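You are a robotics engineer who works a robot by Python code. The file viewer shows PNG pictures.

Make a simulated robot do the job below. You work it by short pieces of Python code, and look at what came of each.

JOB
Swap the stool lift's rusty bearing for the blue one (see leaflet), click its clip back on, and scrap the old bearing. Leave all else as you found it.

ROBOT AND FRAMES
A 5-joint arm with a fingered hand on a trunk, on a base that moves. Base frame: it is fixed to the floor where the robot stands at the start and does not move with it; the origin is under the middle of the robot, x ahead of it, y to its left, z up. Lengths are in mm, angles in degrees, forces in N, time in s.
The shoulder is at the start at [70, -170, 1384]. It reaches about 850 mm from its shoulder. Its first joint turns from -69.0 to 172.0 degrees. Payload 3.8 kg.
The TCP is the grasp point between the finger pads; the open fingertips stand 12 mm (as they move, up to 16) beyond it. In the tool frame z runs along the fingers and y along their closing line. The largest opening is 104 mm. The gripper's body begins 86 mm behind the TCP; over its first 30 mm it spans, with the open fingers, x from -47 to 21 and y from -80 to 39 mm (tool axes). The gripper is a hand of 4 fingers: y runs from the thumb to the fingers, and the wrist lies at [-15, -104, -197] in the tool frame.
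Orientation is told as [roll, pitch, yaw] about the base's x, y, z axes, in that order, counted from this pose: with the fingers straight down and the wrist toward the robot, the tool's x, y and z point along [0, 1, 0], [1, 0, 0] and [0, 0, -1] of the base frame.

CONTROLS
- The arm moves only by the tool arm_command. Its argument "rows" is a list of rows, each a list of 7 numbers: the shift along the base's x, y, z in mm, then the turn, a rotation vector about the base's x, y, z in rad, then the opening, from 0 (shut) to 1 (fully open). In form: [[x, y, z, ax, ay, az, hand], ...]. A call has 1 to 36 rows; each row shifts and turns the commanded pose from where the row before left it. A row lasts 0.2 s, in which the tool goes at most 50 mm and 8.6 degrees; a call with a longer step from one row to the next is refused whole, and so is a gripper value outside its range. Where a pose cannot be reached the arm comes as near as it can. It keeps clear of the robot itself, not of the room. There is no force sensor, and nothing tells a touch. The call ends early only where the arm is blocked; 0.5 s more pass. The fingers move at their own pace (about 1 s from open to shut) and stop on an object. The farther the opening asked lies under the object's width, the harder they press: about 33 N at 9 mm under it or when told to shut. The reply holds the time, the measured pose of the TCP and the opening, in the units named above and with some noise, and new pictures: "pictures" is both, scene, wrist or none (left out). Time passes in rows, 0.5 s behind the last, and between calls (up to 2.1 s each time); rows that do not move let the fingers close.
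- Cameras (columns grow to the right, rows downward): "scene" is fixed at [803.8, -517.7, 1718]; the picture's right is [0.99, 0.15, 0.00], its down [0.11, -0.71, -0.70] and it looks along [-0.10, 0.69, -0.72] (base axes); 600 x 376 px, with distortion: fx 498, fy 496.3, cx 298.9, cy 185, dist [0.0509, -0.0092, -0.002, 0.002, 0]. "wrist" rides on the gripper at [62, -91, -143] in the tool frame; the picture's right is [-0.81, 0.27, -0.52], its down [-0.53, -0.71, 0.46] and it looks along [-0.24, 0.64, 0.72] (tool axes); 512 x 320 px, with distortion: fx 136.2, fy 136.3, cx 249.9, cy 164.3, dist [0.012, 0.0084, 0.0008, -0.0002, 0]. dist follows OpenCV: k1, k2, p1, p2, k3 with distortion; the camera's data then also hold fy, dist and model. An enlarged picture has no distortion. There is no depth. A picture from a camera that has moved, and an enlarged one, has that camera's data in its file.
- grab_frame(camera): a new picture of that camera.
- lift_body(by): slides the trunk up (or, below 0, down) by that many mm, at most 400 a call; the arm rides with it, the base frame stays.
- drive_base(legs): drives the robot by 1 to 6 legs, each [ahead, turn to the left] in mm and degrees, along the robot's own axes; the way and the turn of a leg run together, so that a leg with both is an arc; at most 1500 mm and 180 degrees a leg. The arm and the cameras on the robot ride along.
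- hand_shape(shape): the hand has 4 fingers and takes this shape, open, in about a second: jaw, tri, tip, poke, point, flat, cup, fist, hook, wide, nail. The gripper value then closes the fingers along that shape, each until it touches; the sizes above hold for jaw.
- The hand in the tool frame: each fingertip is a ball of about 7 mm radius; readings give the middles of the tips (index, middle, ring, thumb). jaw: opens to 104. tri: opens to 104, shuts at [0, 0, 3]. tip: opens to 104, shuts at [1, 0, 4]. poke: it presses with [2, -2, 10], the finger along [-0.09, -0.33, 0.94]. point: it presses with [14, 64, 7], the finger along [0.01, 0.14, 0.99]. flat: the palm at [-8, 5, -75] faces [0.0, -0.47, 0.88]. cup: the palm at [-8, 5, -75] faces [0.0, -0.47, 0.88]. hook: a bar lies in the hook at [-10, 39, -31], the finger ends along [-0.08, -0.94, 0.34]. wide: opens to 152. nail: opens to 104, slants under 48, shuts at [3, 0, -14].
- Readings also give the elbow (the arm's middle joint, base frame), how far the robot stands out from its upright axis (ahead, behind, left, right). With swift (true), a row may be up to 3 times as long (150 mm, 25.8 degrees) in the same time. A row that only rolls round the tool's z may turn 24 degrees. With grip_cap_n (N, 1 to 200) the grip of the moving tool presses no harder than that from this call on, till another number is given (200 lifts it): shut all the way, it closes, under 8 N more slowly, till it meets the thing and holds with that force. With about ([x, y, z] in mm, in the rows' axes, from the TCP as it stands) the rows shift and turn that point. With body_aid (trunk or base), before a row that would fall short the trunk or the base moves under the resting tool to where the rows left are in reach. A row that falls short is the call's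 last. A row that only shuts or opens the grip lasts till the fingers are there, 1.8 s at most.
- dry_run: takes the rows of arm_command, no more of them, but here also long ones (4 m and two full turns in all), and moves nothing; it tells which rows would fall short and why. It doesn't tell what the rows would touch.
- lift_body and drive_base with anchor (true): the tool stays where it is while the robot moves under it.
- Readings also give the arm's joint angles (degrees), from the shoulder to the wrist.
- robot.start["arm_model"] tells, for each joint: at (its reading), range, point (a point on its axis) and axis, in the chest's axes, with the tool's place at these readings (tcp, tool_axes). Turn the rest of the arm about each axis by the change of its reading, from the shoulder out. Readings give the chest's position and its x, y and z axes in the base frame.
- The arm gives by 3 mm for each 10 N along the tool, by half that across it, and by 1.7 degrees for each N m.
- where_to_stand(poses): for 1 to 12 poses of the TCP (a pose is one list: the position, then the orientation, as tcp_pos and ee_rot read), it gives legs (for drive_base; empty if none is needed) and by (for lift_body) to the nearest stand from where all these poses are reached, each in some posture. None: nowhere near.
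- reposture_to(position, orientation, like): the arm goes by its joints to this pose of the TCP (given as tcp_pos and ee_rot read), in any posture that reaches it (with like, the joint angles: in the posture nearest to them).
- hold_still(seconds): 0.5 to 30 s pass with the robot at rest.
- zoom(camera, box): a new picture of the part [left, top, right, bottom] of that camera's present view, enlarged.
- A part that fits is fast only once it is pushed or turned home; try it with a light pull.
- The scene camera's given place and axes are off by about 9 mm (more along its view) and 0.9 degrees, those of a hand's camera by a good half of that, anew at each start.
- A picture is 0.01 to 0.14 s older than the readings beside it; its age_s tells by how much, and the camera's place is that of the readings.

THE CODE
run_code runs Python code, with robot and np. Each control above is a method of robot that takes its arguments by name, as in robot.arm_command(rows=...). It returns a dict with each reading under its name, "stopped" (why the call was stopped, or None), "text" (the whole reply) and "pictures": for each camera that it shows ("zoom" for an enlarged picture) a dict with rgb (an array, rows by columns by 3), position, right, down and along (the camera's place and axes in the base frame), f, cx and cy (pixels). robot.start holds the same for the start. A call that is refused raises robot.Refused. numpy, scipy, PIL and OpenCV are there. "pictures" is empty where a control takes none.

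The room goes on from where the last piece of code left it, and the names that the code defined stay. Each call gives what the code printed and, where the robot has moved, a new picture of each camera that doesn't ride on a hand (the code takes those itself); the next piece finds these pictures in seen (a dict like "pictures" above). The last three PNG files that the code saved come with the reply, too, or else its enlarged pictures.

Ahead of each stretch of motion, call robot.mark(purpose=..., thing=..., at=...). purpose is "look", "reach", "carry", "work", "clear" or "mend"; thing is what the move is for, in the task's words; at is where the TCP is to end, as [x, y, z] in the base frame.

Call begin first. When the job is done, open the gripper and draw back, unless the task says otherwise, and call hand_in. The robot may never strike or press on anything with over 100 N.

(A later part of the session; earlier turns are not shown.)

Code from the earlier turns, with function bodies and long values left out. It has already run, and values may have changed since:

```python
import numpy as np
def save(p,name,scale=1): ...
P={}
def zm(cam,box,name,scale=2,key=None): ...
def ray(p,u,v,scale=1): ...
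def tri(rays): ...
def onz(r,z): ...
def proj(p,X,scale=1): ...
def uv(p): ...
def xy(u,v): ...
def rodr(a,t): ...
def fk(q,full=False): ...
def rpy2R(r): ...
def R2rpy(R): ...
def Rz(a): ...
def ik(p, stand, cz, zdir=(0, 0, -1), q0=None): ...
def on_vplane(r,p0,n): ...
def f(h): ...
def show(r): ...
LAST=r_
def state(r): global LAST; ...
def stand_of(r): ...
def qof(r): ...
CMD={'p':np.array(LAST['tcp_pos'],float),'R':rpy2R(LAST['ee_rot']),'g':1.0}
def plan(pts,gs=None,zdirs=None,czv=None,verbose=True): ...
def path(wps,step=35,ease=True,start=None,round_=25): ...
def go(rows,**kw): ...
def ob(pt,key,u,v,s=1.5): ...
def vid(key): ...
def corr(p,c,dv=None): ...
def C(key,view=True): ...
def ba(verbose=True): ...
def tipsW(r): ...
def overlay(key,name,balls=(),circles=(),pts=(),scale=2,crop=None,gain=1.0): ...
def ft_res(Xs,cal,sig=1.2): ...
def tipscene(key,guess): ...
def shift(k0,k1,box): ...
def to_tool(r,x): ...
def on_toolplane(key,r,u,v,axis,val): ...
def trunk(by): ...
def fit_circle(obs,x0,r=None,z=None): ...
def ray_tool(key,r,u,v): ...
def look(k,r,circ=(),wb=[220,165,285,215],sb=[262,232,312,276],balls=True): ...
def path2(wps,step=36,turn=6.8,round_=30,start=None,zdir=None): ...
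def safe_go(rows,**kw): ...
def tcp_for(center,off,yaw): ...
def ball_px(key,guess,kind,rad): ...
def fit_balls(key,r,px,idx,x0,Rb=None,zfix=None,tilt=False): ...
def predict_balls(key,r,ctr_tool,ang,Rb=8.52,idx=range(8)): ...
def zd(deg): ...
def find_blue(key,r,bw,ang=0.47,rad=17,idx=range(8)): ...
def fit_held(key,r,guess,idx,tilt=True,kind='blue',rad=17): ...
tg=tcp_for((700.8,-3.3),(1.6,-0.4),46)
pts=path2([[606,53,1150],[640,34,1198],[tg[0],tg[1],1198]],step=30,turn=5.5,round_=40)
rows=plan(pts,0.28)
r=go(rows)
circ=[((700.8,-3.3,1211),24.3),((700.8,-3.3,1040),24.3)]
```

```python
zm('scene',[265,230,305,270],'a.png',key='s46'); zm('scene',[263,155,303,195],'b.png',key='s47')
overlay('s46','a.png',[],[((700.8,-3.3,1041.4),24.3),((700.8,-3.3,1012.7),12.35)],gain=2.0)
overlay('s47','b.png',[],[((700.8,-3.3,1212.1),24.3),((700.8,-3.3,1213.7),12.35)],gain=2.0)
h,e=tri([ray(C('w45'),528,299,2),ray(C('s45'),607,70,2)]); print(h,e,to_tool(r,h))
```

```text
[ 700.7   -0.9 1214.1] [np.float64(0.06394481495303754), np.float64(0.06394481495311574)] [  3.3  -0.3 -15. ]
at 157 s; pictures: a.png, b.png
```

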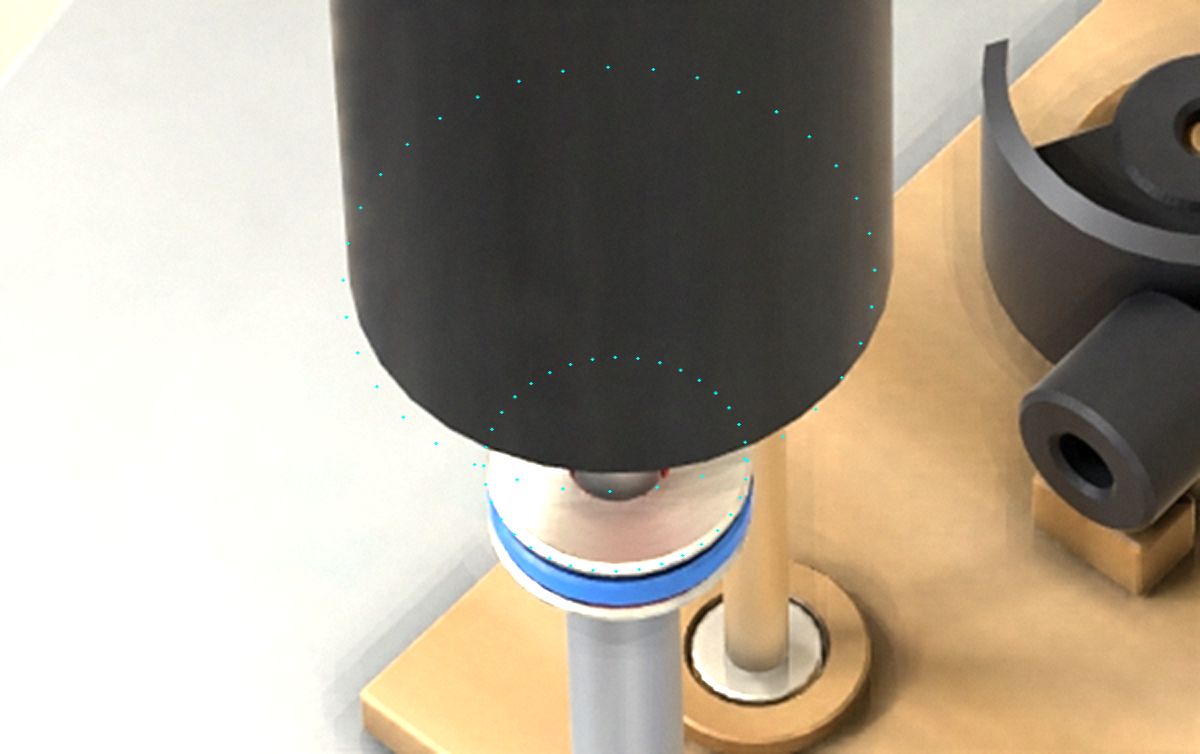

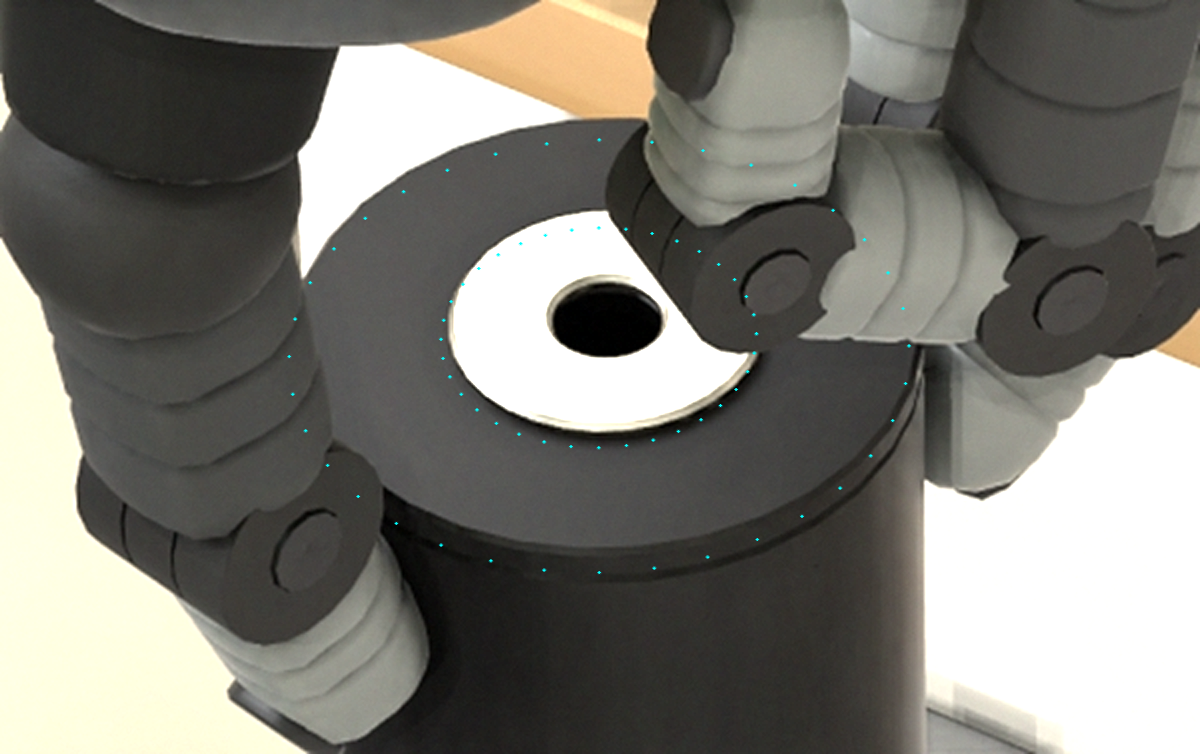

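```python
pts=[[702.6,-5.8,1193],[702.6,-6.0,1184],[702.6,-6.0,1174],[702.6,-6.0,1165],[702.6,-6.0,1156],[702.6,-6.0,1146]]
r=go(plan(pts,0.28))
z=r['tcp_pos'][2]
circ=[((700.8,-3.3,z+13.3),24.3),((700.8,-3.3,z-157.7),24.3)]
look('48',r,circ,wb=[200,140,305,240],sb=[237,178,337,300],balls=False)
```

```text
rows 6 ik worst 0.0 end q [ 13.   12.3 121.9 -99.9  20.1] yaw 46.9 max step 10.0 max turn 0.3
cmd [ 702.6   -6.  1146. ] [ 0.   0.  46.9] | meas [704.3, -6.1, 1148.6] [-0.2, -0.1, 47.0] w 41.0 chest z 1483.4 t 158.6 stopped None
tips [[9.0, 28.2, 4.4], [-8.6, 27.6, 4.3], [-24.8, -5.3, -66.3], [-0.4, -29.2, 3.1]] ["joints allow a turn about the tool's z of: [0.0, 0.0]"]
at 159 s; pictures: scene, a.png, b.png
```

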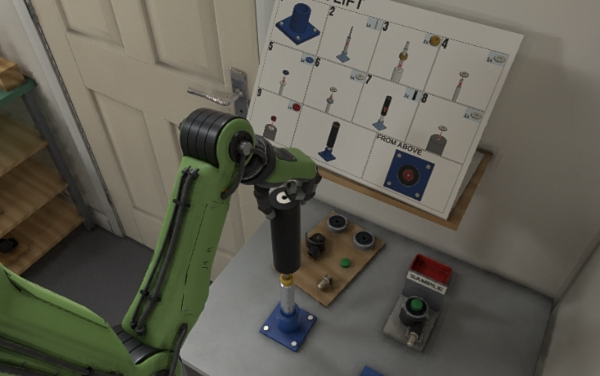

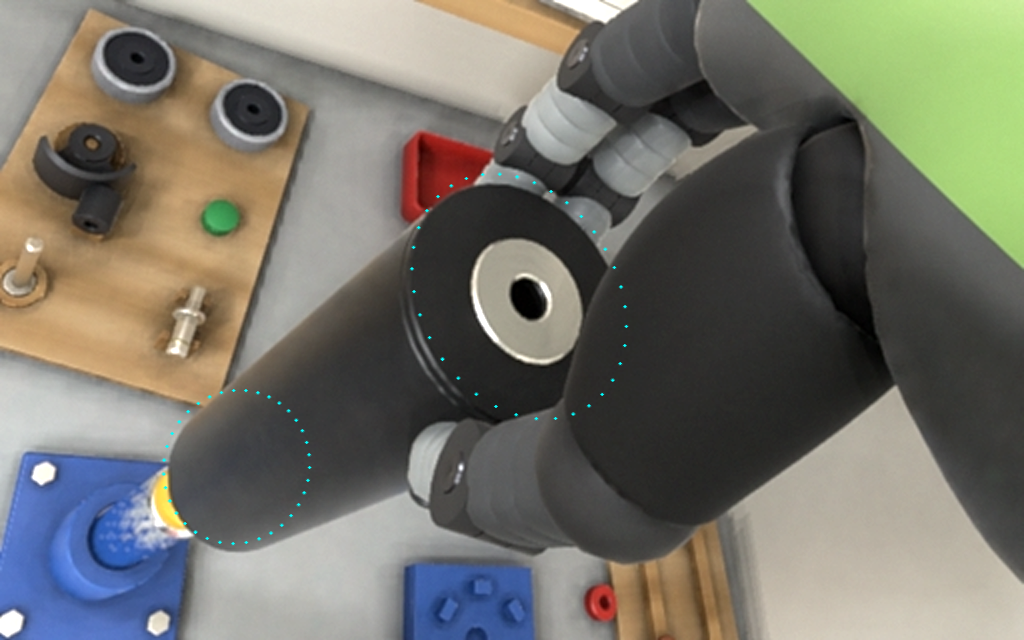

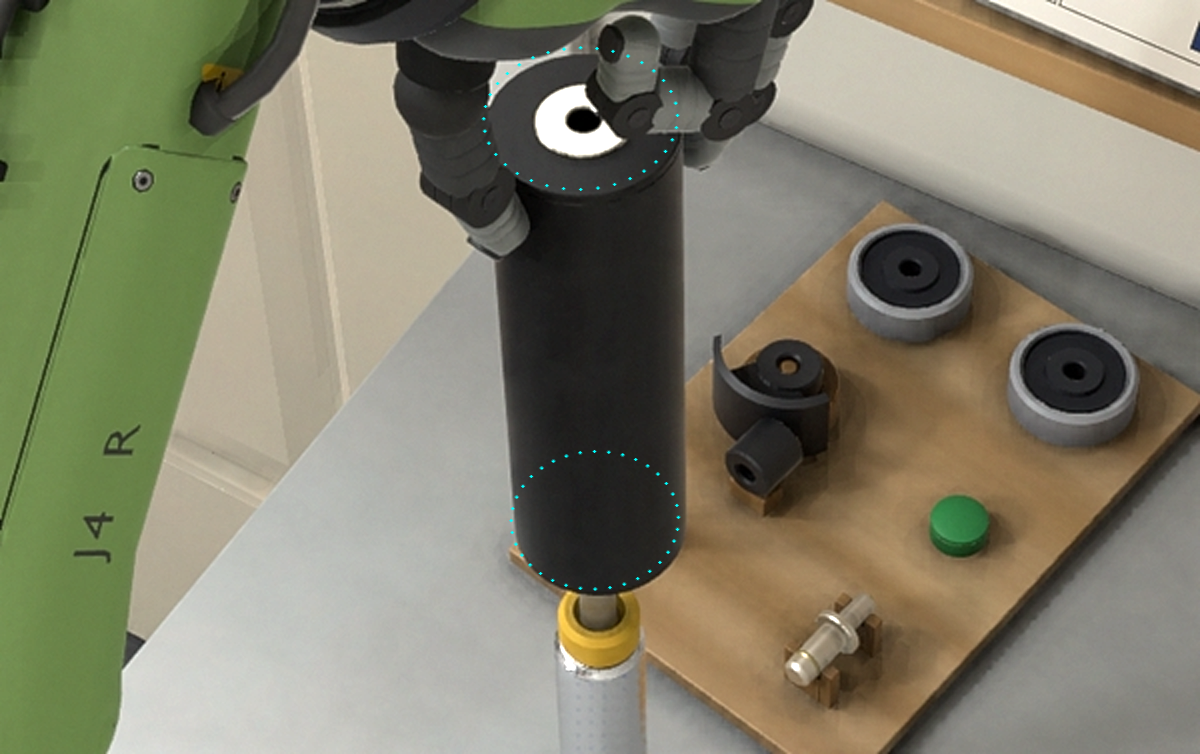

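```python
zs=[1138,1128,1118,1108,1097,1084,1068,1052,1038,1028,1022.5]
pts=[[702.0,-5.2,z] for z in zs]
r=go(plan(pts,0.28))
z=r['tcp_pos'][2]
circ=[((700.8,-3.3,z+13.3),24.3),((700.8,-3.3,z+14.9),4.8),((700.8,-3.3,z-157.7),24.3)]
look('49',r,circ,wb=[230,150,295,200],sb=[262,222,312,266],balls=False)
zm('scene',[250,280,330,345],'c.png',key='s50'); overlay('s50','c.png',[],circ,gain=1.6)
```

```text
rows 11 ik worst 0.0 end q [  3.2  10.6 106.7 -74.3  17.7] yaw 51.2 max step 16.0 max turn 0.5
cmd [ 702.    -5.2 1022.5] [ 0.   0.  51.2] | meas [701.5, -5.1, 1024.4] [0.2, 0.0, 51.2] w 41.0 chest z 1483.4 t 161.2 stopped None
tips [[9.0, 28.2, 4.4], [-8.6, 27.6, 4.3], [-24.8, -5.3, -66.3], [-0.4, -29.2, 3.1]] ["joints allow a turn about the tool's z of: [0.0, 0.0]"]
at 161 s; pictures: scene, a.png, b.png, c.png
```

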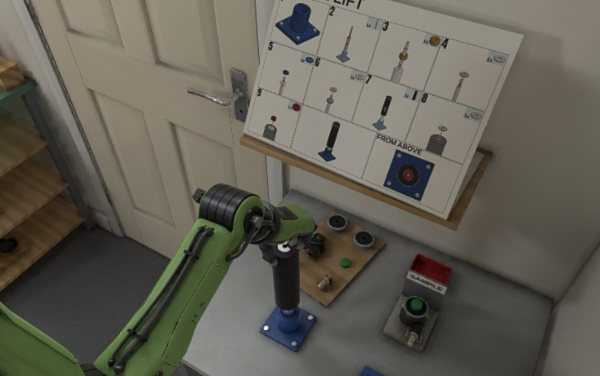

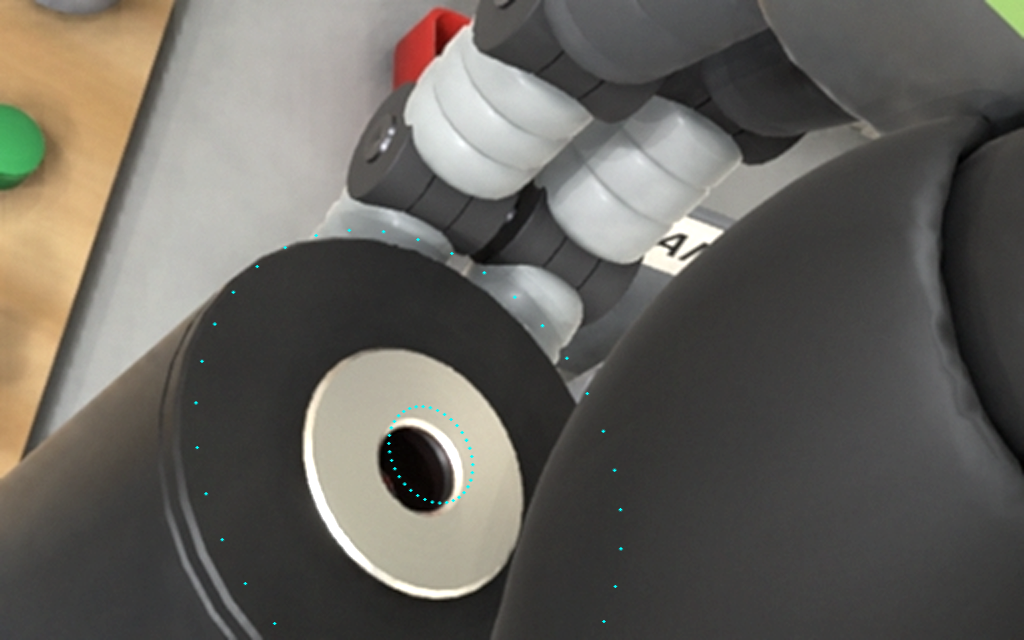

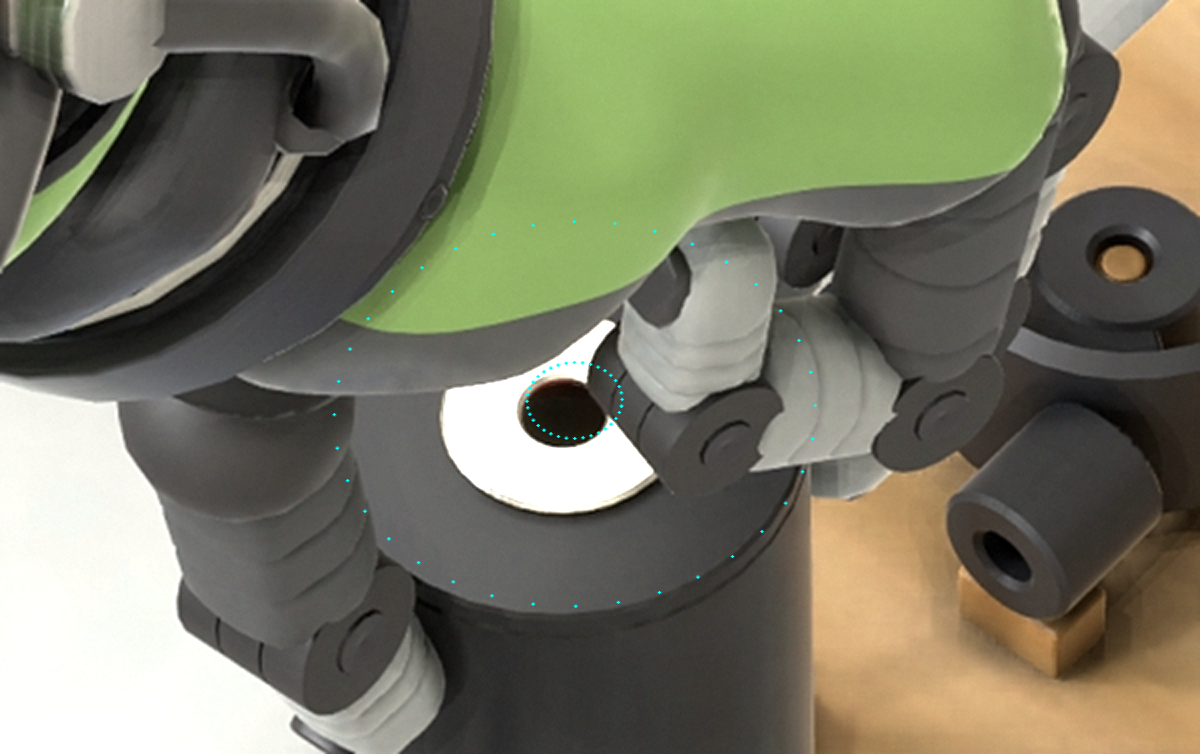

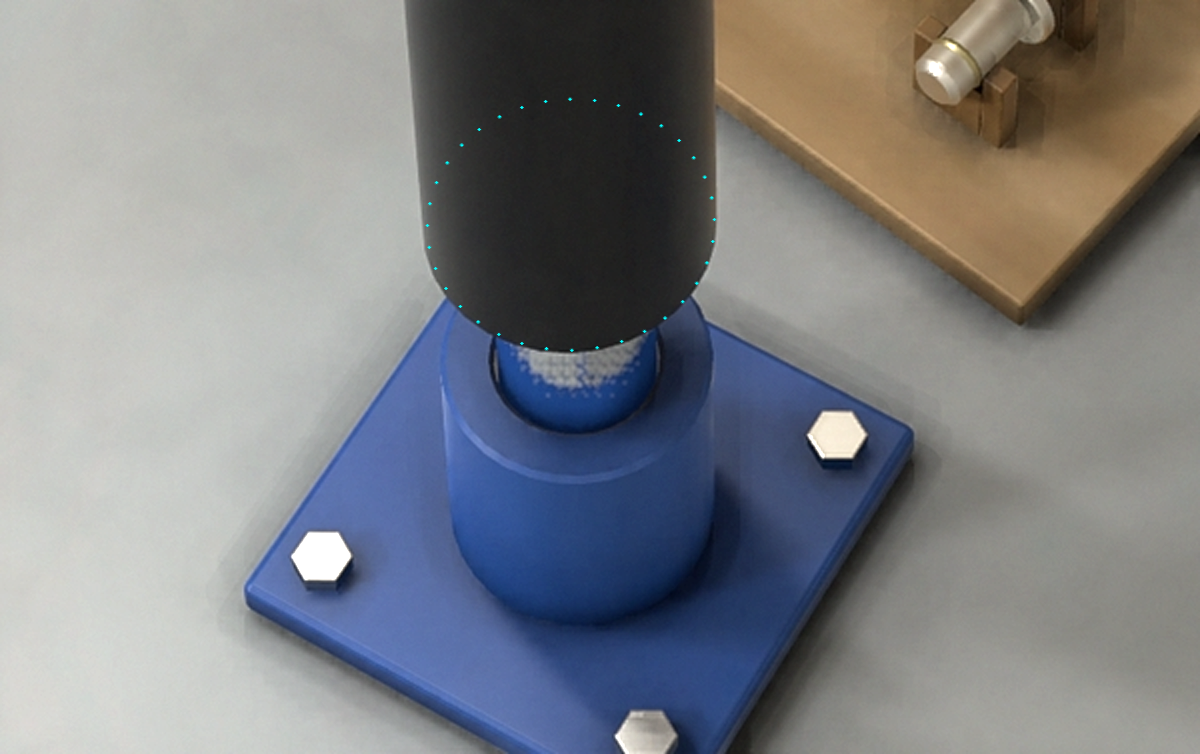

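```python
h,e=tri([ray(C('w49'),421,466,2),ray(C('s49'),564,410,2)]); print(h,e,to_tool(r,h))
for zz in (1038.5,1039.3): print(onz(ray(C('s49'),564,410,2),zz))
ob2=[('s49',u,v) for u,v in [(430,585),(500,609),(570,614),(650,603),(730,565),(790,500),(803,470)]]
print(fit_circle(ob2,[700,-3,1037.4,24.3],r=24.3,z=1037.4))
ob3=[('s50',u,v) for u,v in [(424,245),(447,297),(500,338),(570,352),(640,337),(695,292),(715,230)]]
print(fit_circle(ob3,[700,-3,866.7,24.3],z=866.7))
zm('wrist',[248,178,266,194],'a.png',key='w51')
```

```text
[ 699.8   -4.1 1038.5] [np.float64(0.00944719774864449), np.float64(0.009447197748857956)] [  1.9  -0.3 -14.1]
[ 699.8   -4.2 1038.5]
[ 700.    -4.8 1039.3]
(array([ 700.5,   -4.4, 1037.4,   24.3]), np.float64(0.2632449338523841))
(array([700.7,  -3.4, 866.7,  24.8]), np.float64(0.2462430125646442))
at 161 s; pictures: a.png
```

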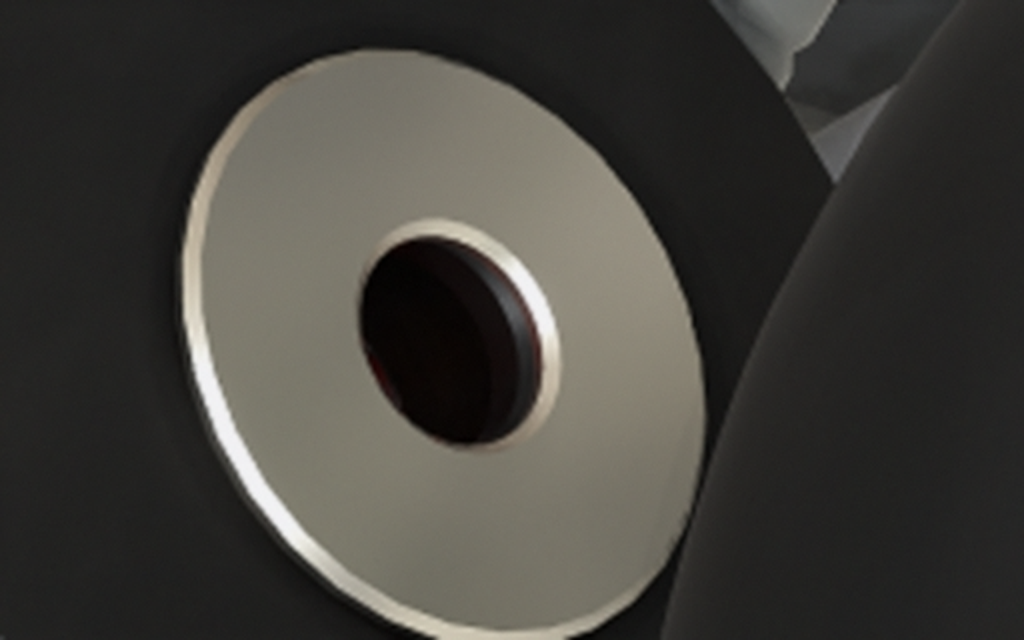

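```python
pts=[[702.7,-4.2,1020],[702.7,-4.1,1017],[702.7,-4.1,1014],[702.7,-4.1,1011],[702.7,-4.1,1008]]
r=go(plan(pts,0.28))
z=r['tcp_pos'][2]
circ=[((700.8,-3.3,z+12.8),24.3),((700.8,-3.3,1028.4),3)]
look('52',r,circ,wb=[230,150,295,200],sb=[262,225,312,269],balls=False)
```

```text
rows 5 ik worst 0.0 end q [  2.9  10.3 104.1 -71.3  17.3] yaw 51.6 max step 3.0 max turn 0.1
cmd [ 702.7   -4.1 1008. ] [ 0.   0.  51.6] | meas [703.5, -3.8, 1008.9] [0.0, 0.2, 51.5] w 41.0 chest z 1483.4 t 162.5 stopped None
tips [[9.0, 28.2, 4.4], [-8.6, 27.6, 4.3], [-24.8, -5.3, -66.3], [-0.4, -29.2, 3.1]] ["joints allow a turn about the tool's z of: [0.0, 0.0]"]
at 163 s; pictures: scene, a.png, b.png
```

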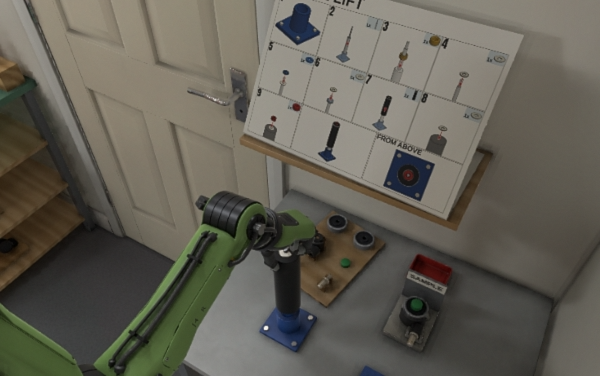

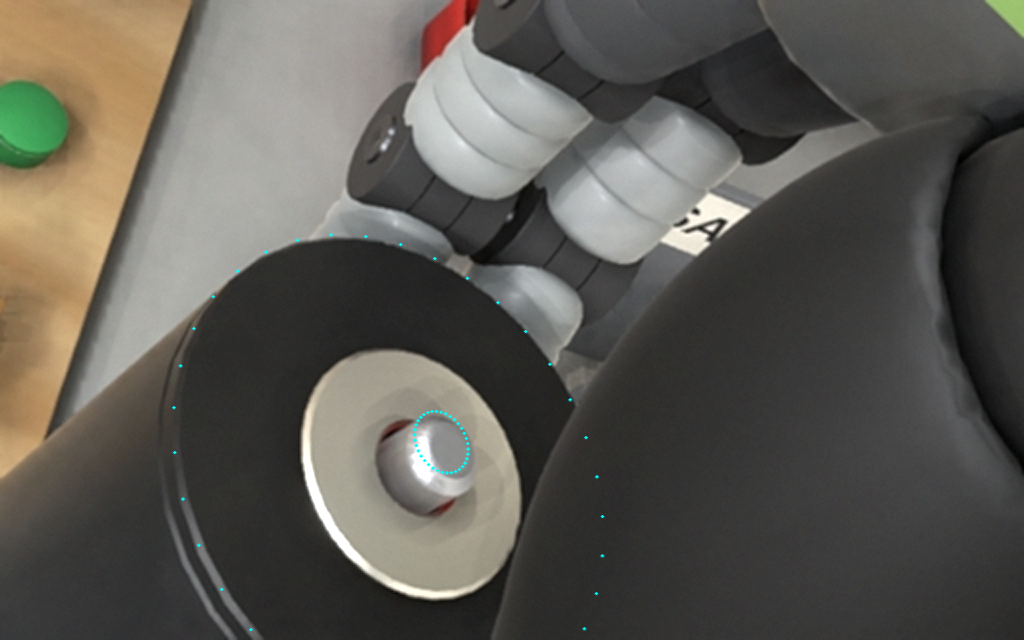

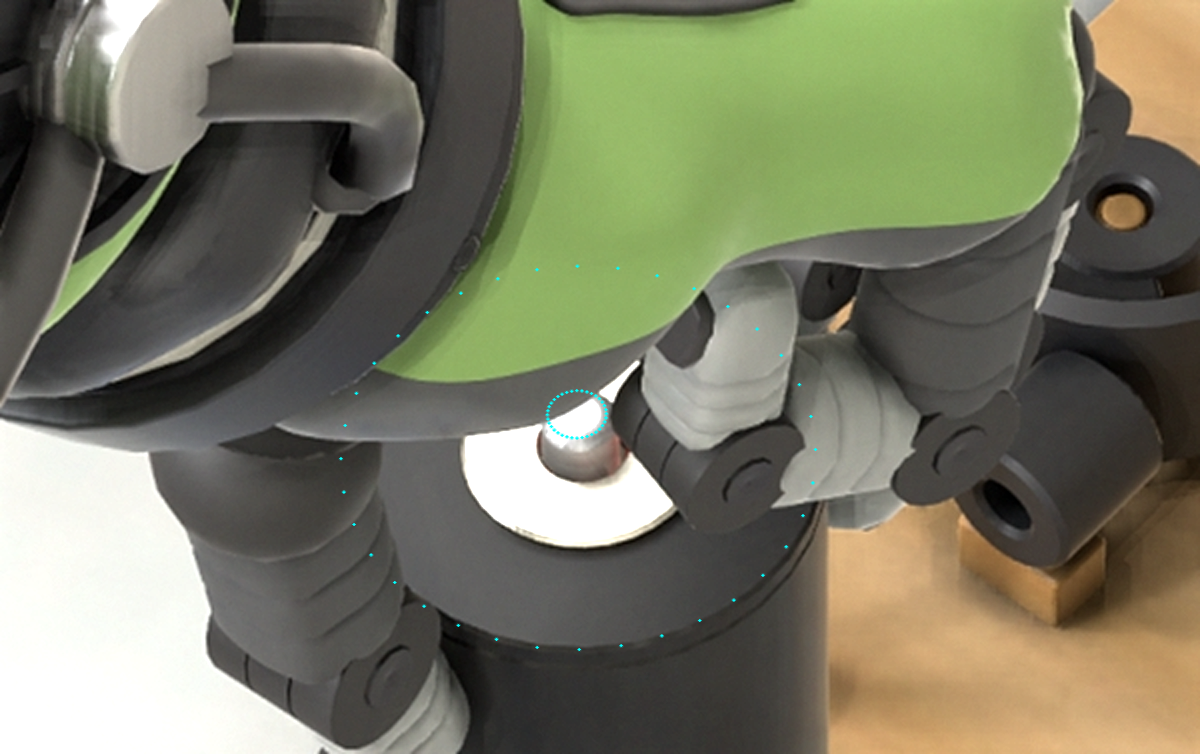

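```python
pts=[[702.5,-4.2,1005],[702.4,-4.3,1002.5],[702.4,-4.3,1000.8]]
r=go(plan(pts,0.28))
look('53',r,[((700.8,-3.3,1015.1),24.3),((700.8,-3.3,1028.4),3)],wb=[230,150,295,200],sb=[262,225,312,269],balls=False)
```

```text
rows 3 ik worst 0.0 end q [  2.6  10.2 103.  -69.8  17. ] yaw 51.8 max step 3.0 max turn 0.1
cmd [ 702.4   -4.3 1000.8] [ 0.   0.  51.8] | meas [704.1, -2.6, 1006.7] [0.3, -0.4, 51.6] w 38.0 chest z 1484.4 t 163.6 stopped None
tips [[9.1, 25.8, 4.1], [-9.3, 24.5, 2.6], [-24.8, -5.3, -66.3], [-0.2, -24.9, 3.4]] ["joints allow a turn about the tool's z of: [0.0, 0.0]"]
at 164 s; pictures: scene, a.png, b.png
```

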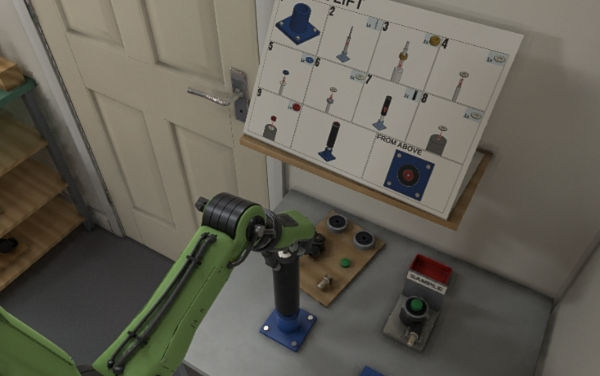

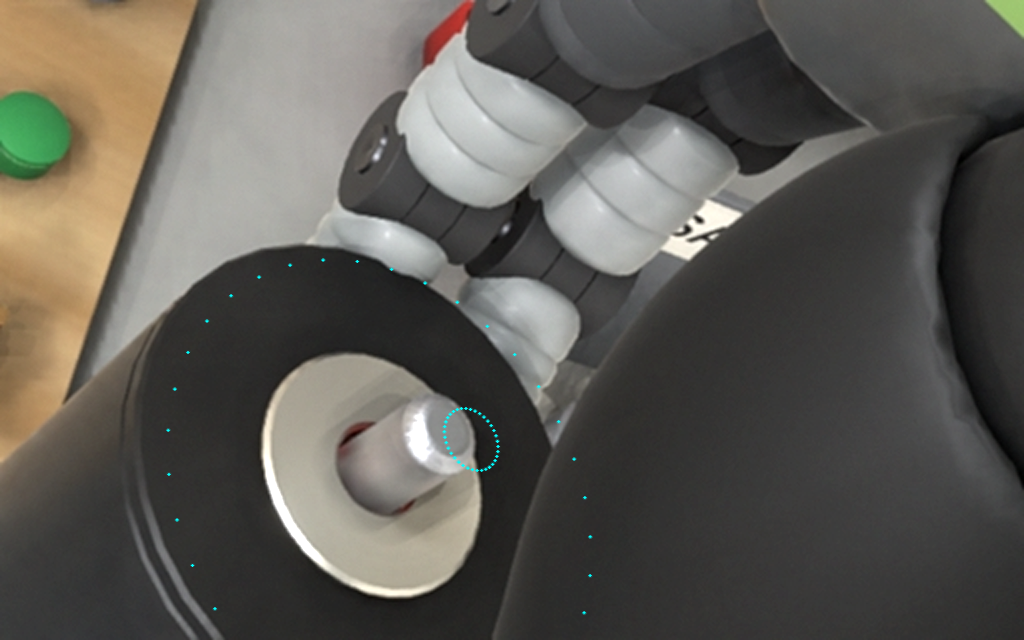

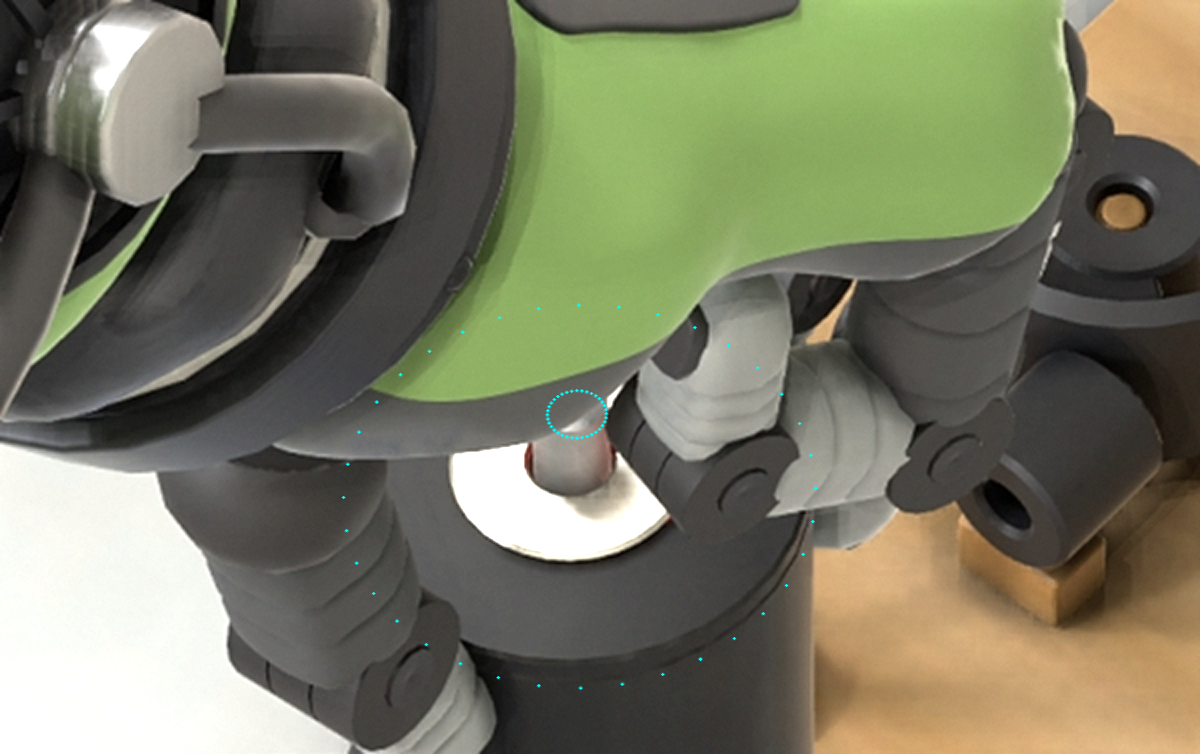

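```python
h,e=tri([ray(C('w53'),376,469,2),ray(C('s53'),570,459,2)]); print('hole',h,e,to_tool(r,h))
def prot(key,hole_px,tip_px,hz):
    a=onz(ray(C(key),*hole_px,2),hz)
    o,d=ray(C(key),*tip_px,2)
    x,_=tri([(o,d),(a,np.array([0,0,1.]))])
    return a,x[2]-hz,_
print(prot('w53',(376,469),(451,430),h[2]))
print(prot('w52',(419,467),(451,448),1023.3))
zm('wrist',[243,174,273,196],'a.png',key='w54')
zm('scene',[255,285,325,340],'b.png',key='s55'); overlay('s55','b.png',[],[((700.8,-3.3,1015.1-170.7),24.8)],gain=1.6)
print([k for k in P.keys()])
```

```text
hole [ 699.1   -1.1 1016.4] [np.float64(0.6995396287294406), np.float64(0.6995396287293243)] [ 4.9 -1.9 -9.7]
(array([ 698.5,   -1.7, 1016.4]), np.float64(12.136721486747433), [np.float64(0.30172638789767203), np.float64(0.3017263878976108)])
(array([ 701.5,   -4.1, 1023.3]), np.float64(5.3548248455661), [np.float64(0.0052100735312130405), np.float64(0.00521007353124577)])
['w0', 's0', 's_base', 'w_base', 'w_top', 's_top', 's_tab', 's_tab2', 'w_tab', 'w_rack', 's_rob', 'w_rob', 'w_rob2', 'w1', 'w1_base', 'w1_rack', 's1_hand', 'w2', 'w2_top', 's2_top', 'w2_base', 'w2_board', 'w2_rack', 'w2_leaf', 's_leaf', 's_board', 'w2_f', 's2_f', 'w3', 's3', 'w4', 's4', 'w5', 'w6', 's6', 's6_base', 'w6_base', 's7', 's8', 'w8', 's9', 's10', 'w10', 's11', 'w11', 's12', 's13', 'w13', 'w13_clip', 's14', 'w14', 's15', 'w15', 's16', 'w16', 'w17', 'w18', 's18', 'w19', 'w20', 's20', 's20b', 'w21', 's21', 'w22', 's22', 's22b', 'w23', 's23', 's23b', 'w24', 's24', 's24b', 'w25', 's25', 's25b', 'w26', 's26', 'w27', 's27', 'w28', 's28', 'w29', 's29', 'w30', 's30', 'w30b', 's30b', 'w30c', 'w31', 's31', 'w32', 's32', 'w33', 's33', 'w34', 's34', 'w35', 's35', 'w35f', 'w35b', 'w36', 'w37', 'w38', 's38', 'w39', 'w40', 's40', 'w40b', 'w41', 'w41f',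 'w41r', 'w42f', 'w42r', 'w43', 'w44', 'w45', 'w46', 'w46f', 'w46b', 'w47', 'w47b', 'w48', 'w49', 'w50', 'w50b', 'w51', 'w52', 'w53', 's53', 'w54', 's54', 's55', 'w56', 's56', 'w57', 'w58', 'w59', 'w60', 's60', 'w61', 's61', 'w62', 's62', 's63', 'w64', 's64', 'w42', 's42', 's43', 's44', 's45', 's46', 's47', 's48', 's49', 's50', 's52']
at 167 s; pictures: a.png, b.png
```

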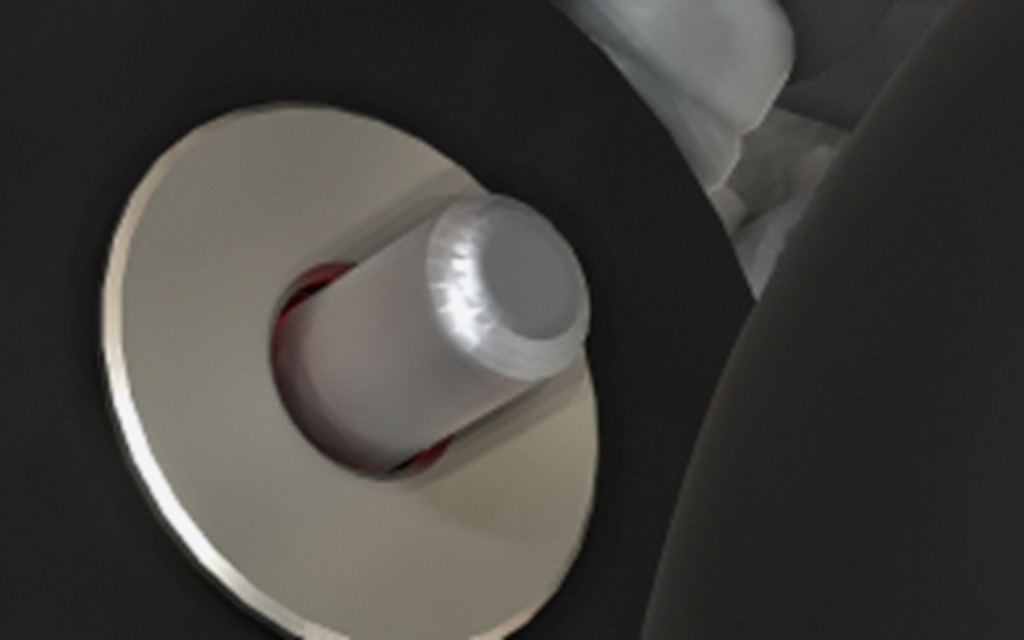

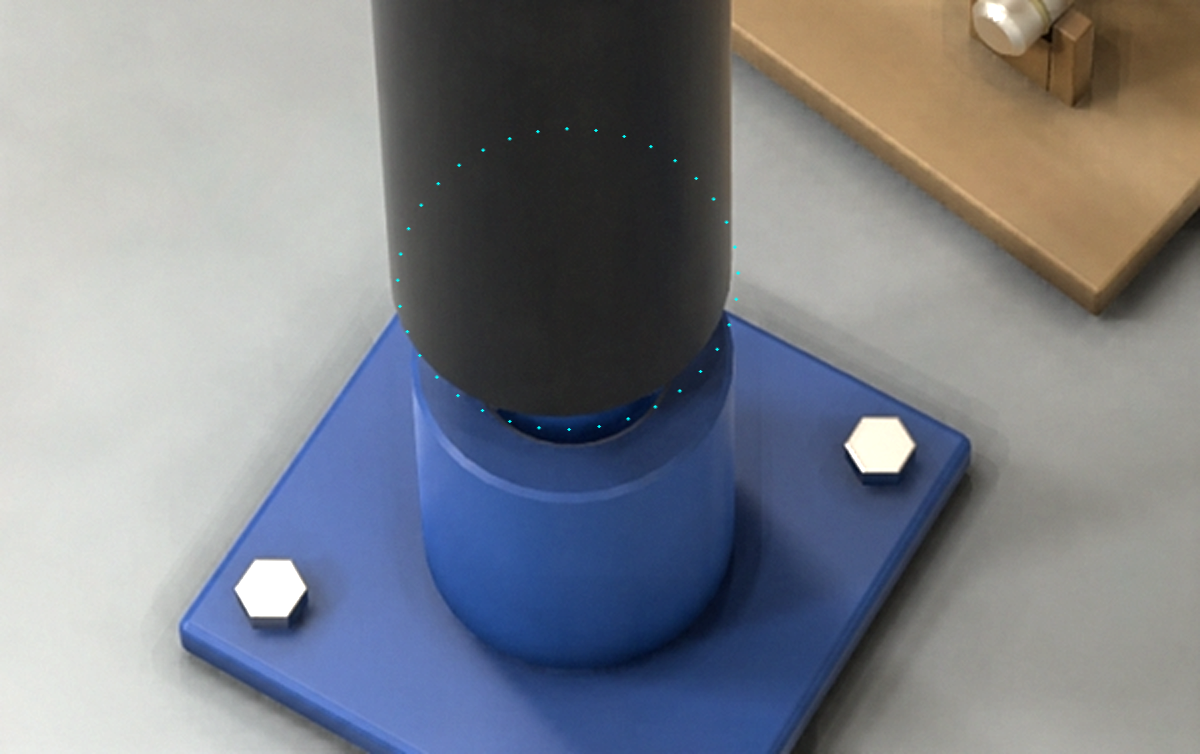

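```python
robot.mark(purpose='clear',thing='sleeve',at=[702.5,-4.2,1052])
rows=plan([[702.4,-4.2,1003],[702.4,-4.2,1004],[702.4,-4.2,1004.5],[702.5,-4.2,1014],[702.5,-4.2,1032],[702.5,-4.2,1046],[702.5,-4.2,1052]],[0.42,0.56,0.66,0.7,0.75,0.8,0.85])
r=go(rows)
look('70',r,[((700.8,-3.3,1015.1),24.3),((700.8,-3.3,1016.7),12.35),((700.8,-3.3,1028.4),3)],wb=[215,170,280,220],sb=[262,232,312,276],balls=False)
```

```text
rows 7 ik worst 0.0 end q [  5.   11.1 110.6 -80.1  18.6] yaw 50.1 max step 18.0 max turn 0.6
cmd [ 702.5   -4.2 1052. ] [-0.   0.  50.1] | meas [702.2, -4.4, 1052.3] [-0.1, -0.3, 50.4] w 91.8 chest z 1482.2 t 169.2 stopped None
tips [[8.7, 51.2, 3.1], [-9.0, 51.1, 3.6], [-25.1, -7.3, -54.9], [-0.3, -52.6, 3.0]] ["joints allow a turn about the tool's z of: [0.0, 0.0]"]
at 169 s; pictures: scene, a.png, b.png
```

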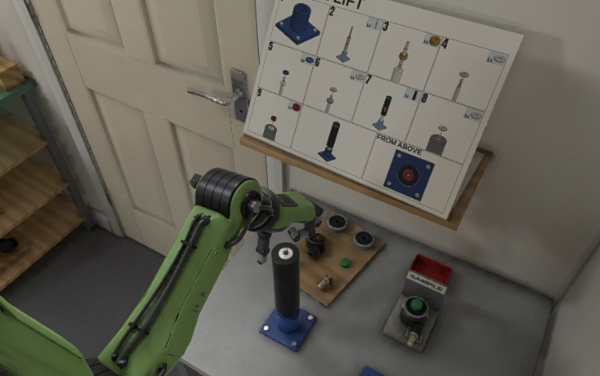

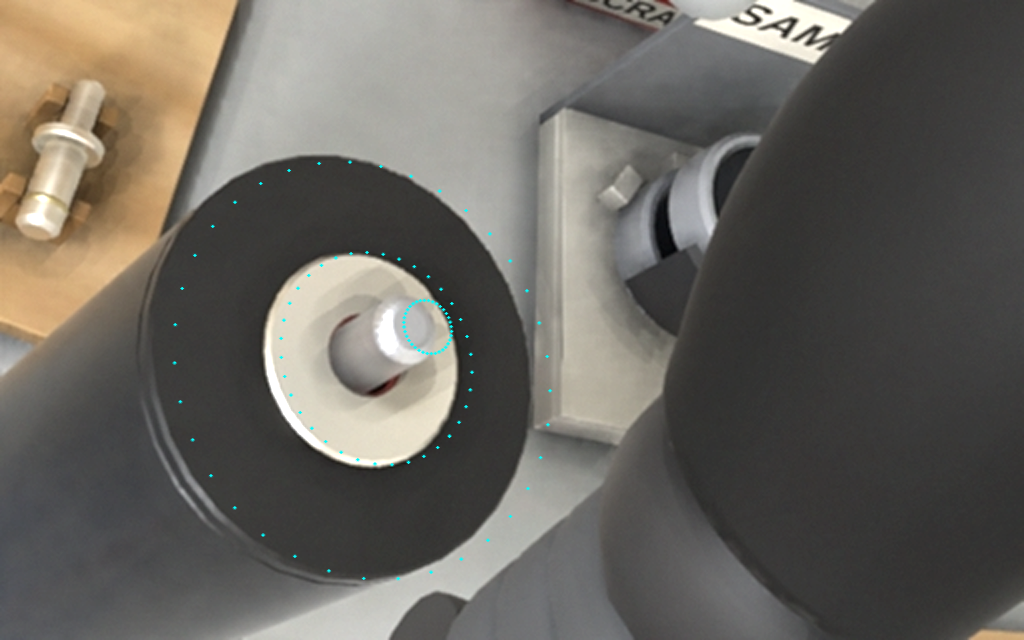

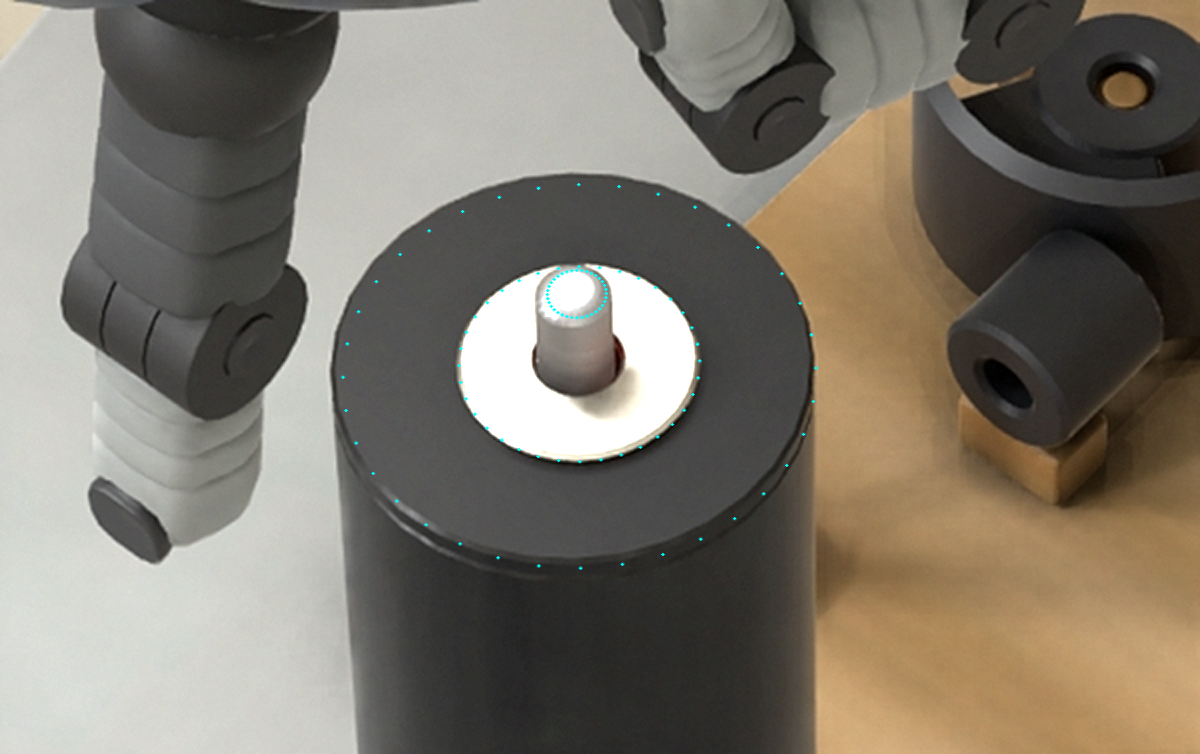

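```python
CLIP=np.array([993.5,-143.5])
st,cz=stand_of(LAST)
q,e,rp,_=ik([993.5,-143.5,760],st,1189,(0,0,-1),qof(LAST)); print(q,e,rp)
tg=tcp_for(CLIP,(2.2,-0.5),rp[2]); print(tg)
robot.mark(purpose='reach',thing='red clip',at=[float(tg[0]),float(tg[1]),760.0])
r=state(robot.hand_shape(shape='nail')); CMD['g']=1.0
pts=path2([[760,-35,1075],[tg[0],tg[1],1100]],step=40,round_=40)
gs=np.interp(np.arange(len(pts)),[0,len(pts)-4],[0.95,0.30])
rows=plan(pts,gs)
r=safe_go(rows)
```

```text
[ 21.2  38.3  71.1 -85.6  73.8] 7.860960865427563e-13 [  0.    0.  -19.9]
[ 993.2 -145.7]
rows 14 ik worst 0.0 end q [ 24.4  40.   75.2 -96.   76.7] yaw -26.6 max step 28.6 max turn 6.4
cmd [ 993.2 -145.7 1100. ] [ -0.    0.  -26.6] | meas [995.3, -145.1, 1101.7] [0.3, 0.0, -26.5] w 30.0 chest z 1482.2 t 174.6 stopped None
tips [[1.6, 21.0, -14.2], [-9.1, -4.5, -48.2], [-25.5, -6.6, -56.0], [2.0, -23.2, -15.4]] ["joints allow a turn about the tool's z of: [0.0, 0.0]"]
at 175 s; pictures: scene
```

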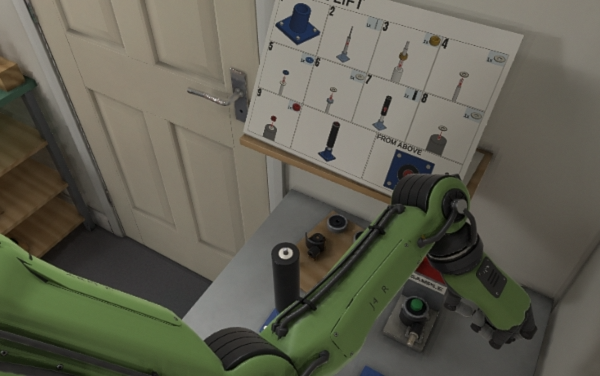

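```python
print(LAST['elbow'])
r=trunk(-295)
zm('wrist',[215,170,295,225],'a.png',key='w71')
overlay('w71','a.png',[(a,7) for a in tipsW(r)[[0,3]]],[((993.5,-143.5,770.3),11),((993.5,-143.5,760.3),11)],gain=1.4)
w=robot.grab_frame(camera='wrist')['pictures']['wrist']; save(w,'b.png',2); P['w71f']=w
```

```text
[719.6, -337.4, 1258.8]
trunk -295 cmd [ 993.2 -145.7  805. ] meas [994.5, -146.0, 807.8] [0.2, 0.0, -26.5] chest [285.9, -366.0, 1191.1] [-641.0, 299.0] t 178.5 None
at 178 s; pictures: scene, a.png, b.png
```

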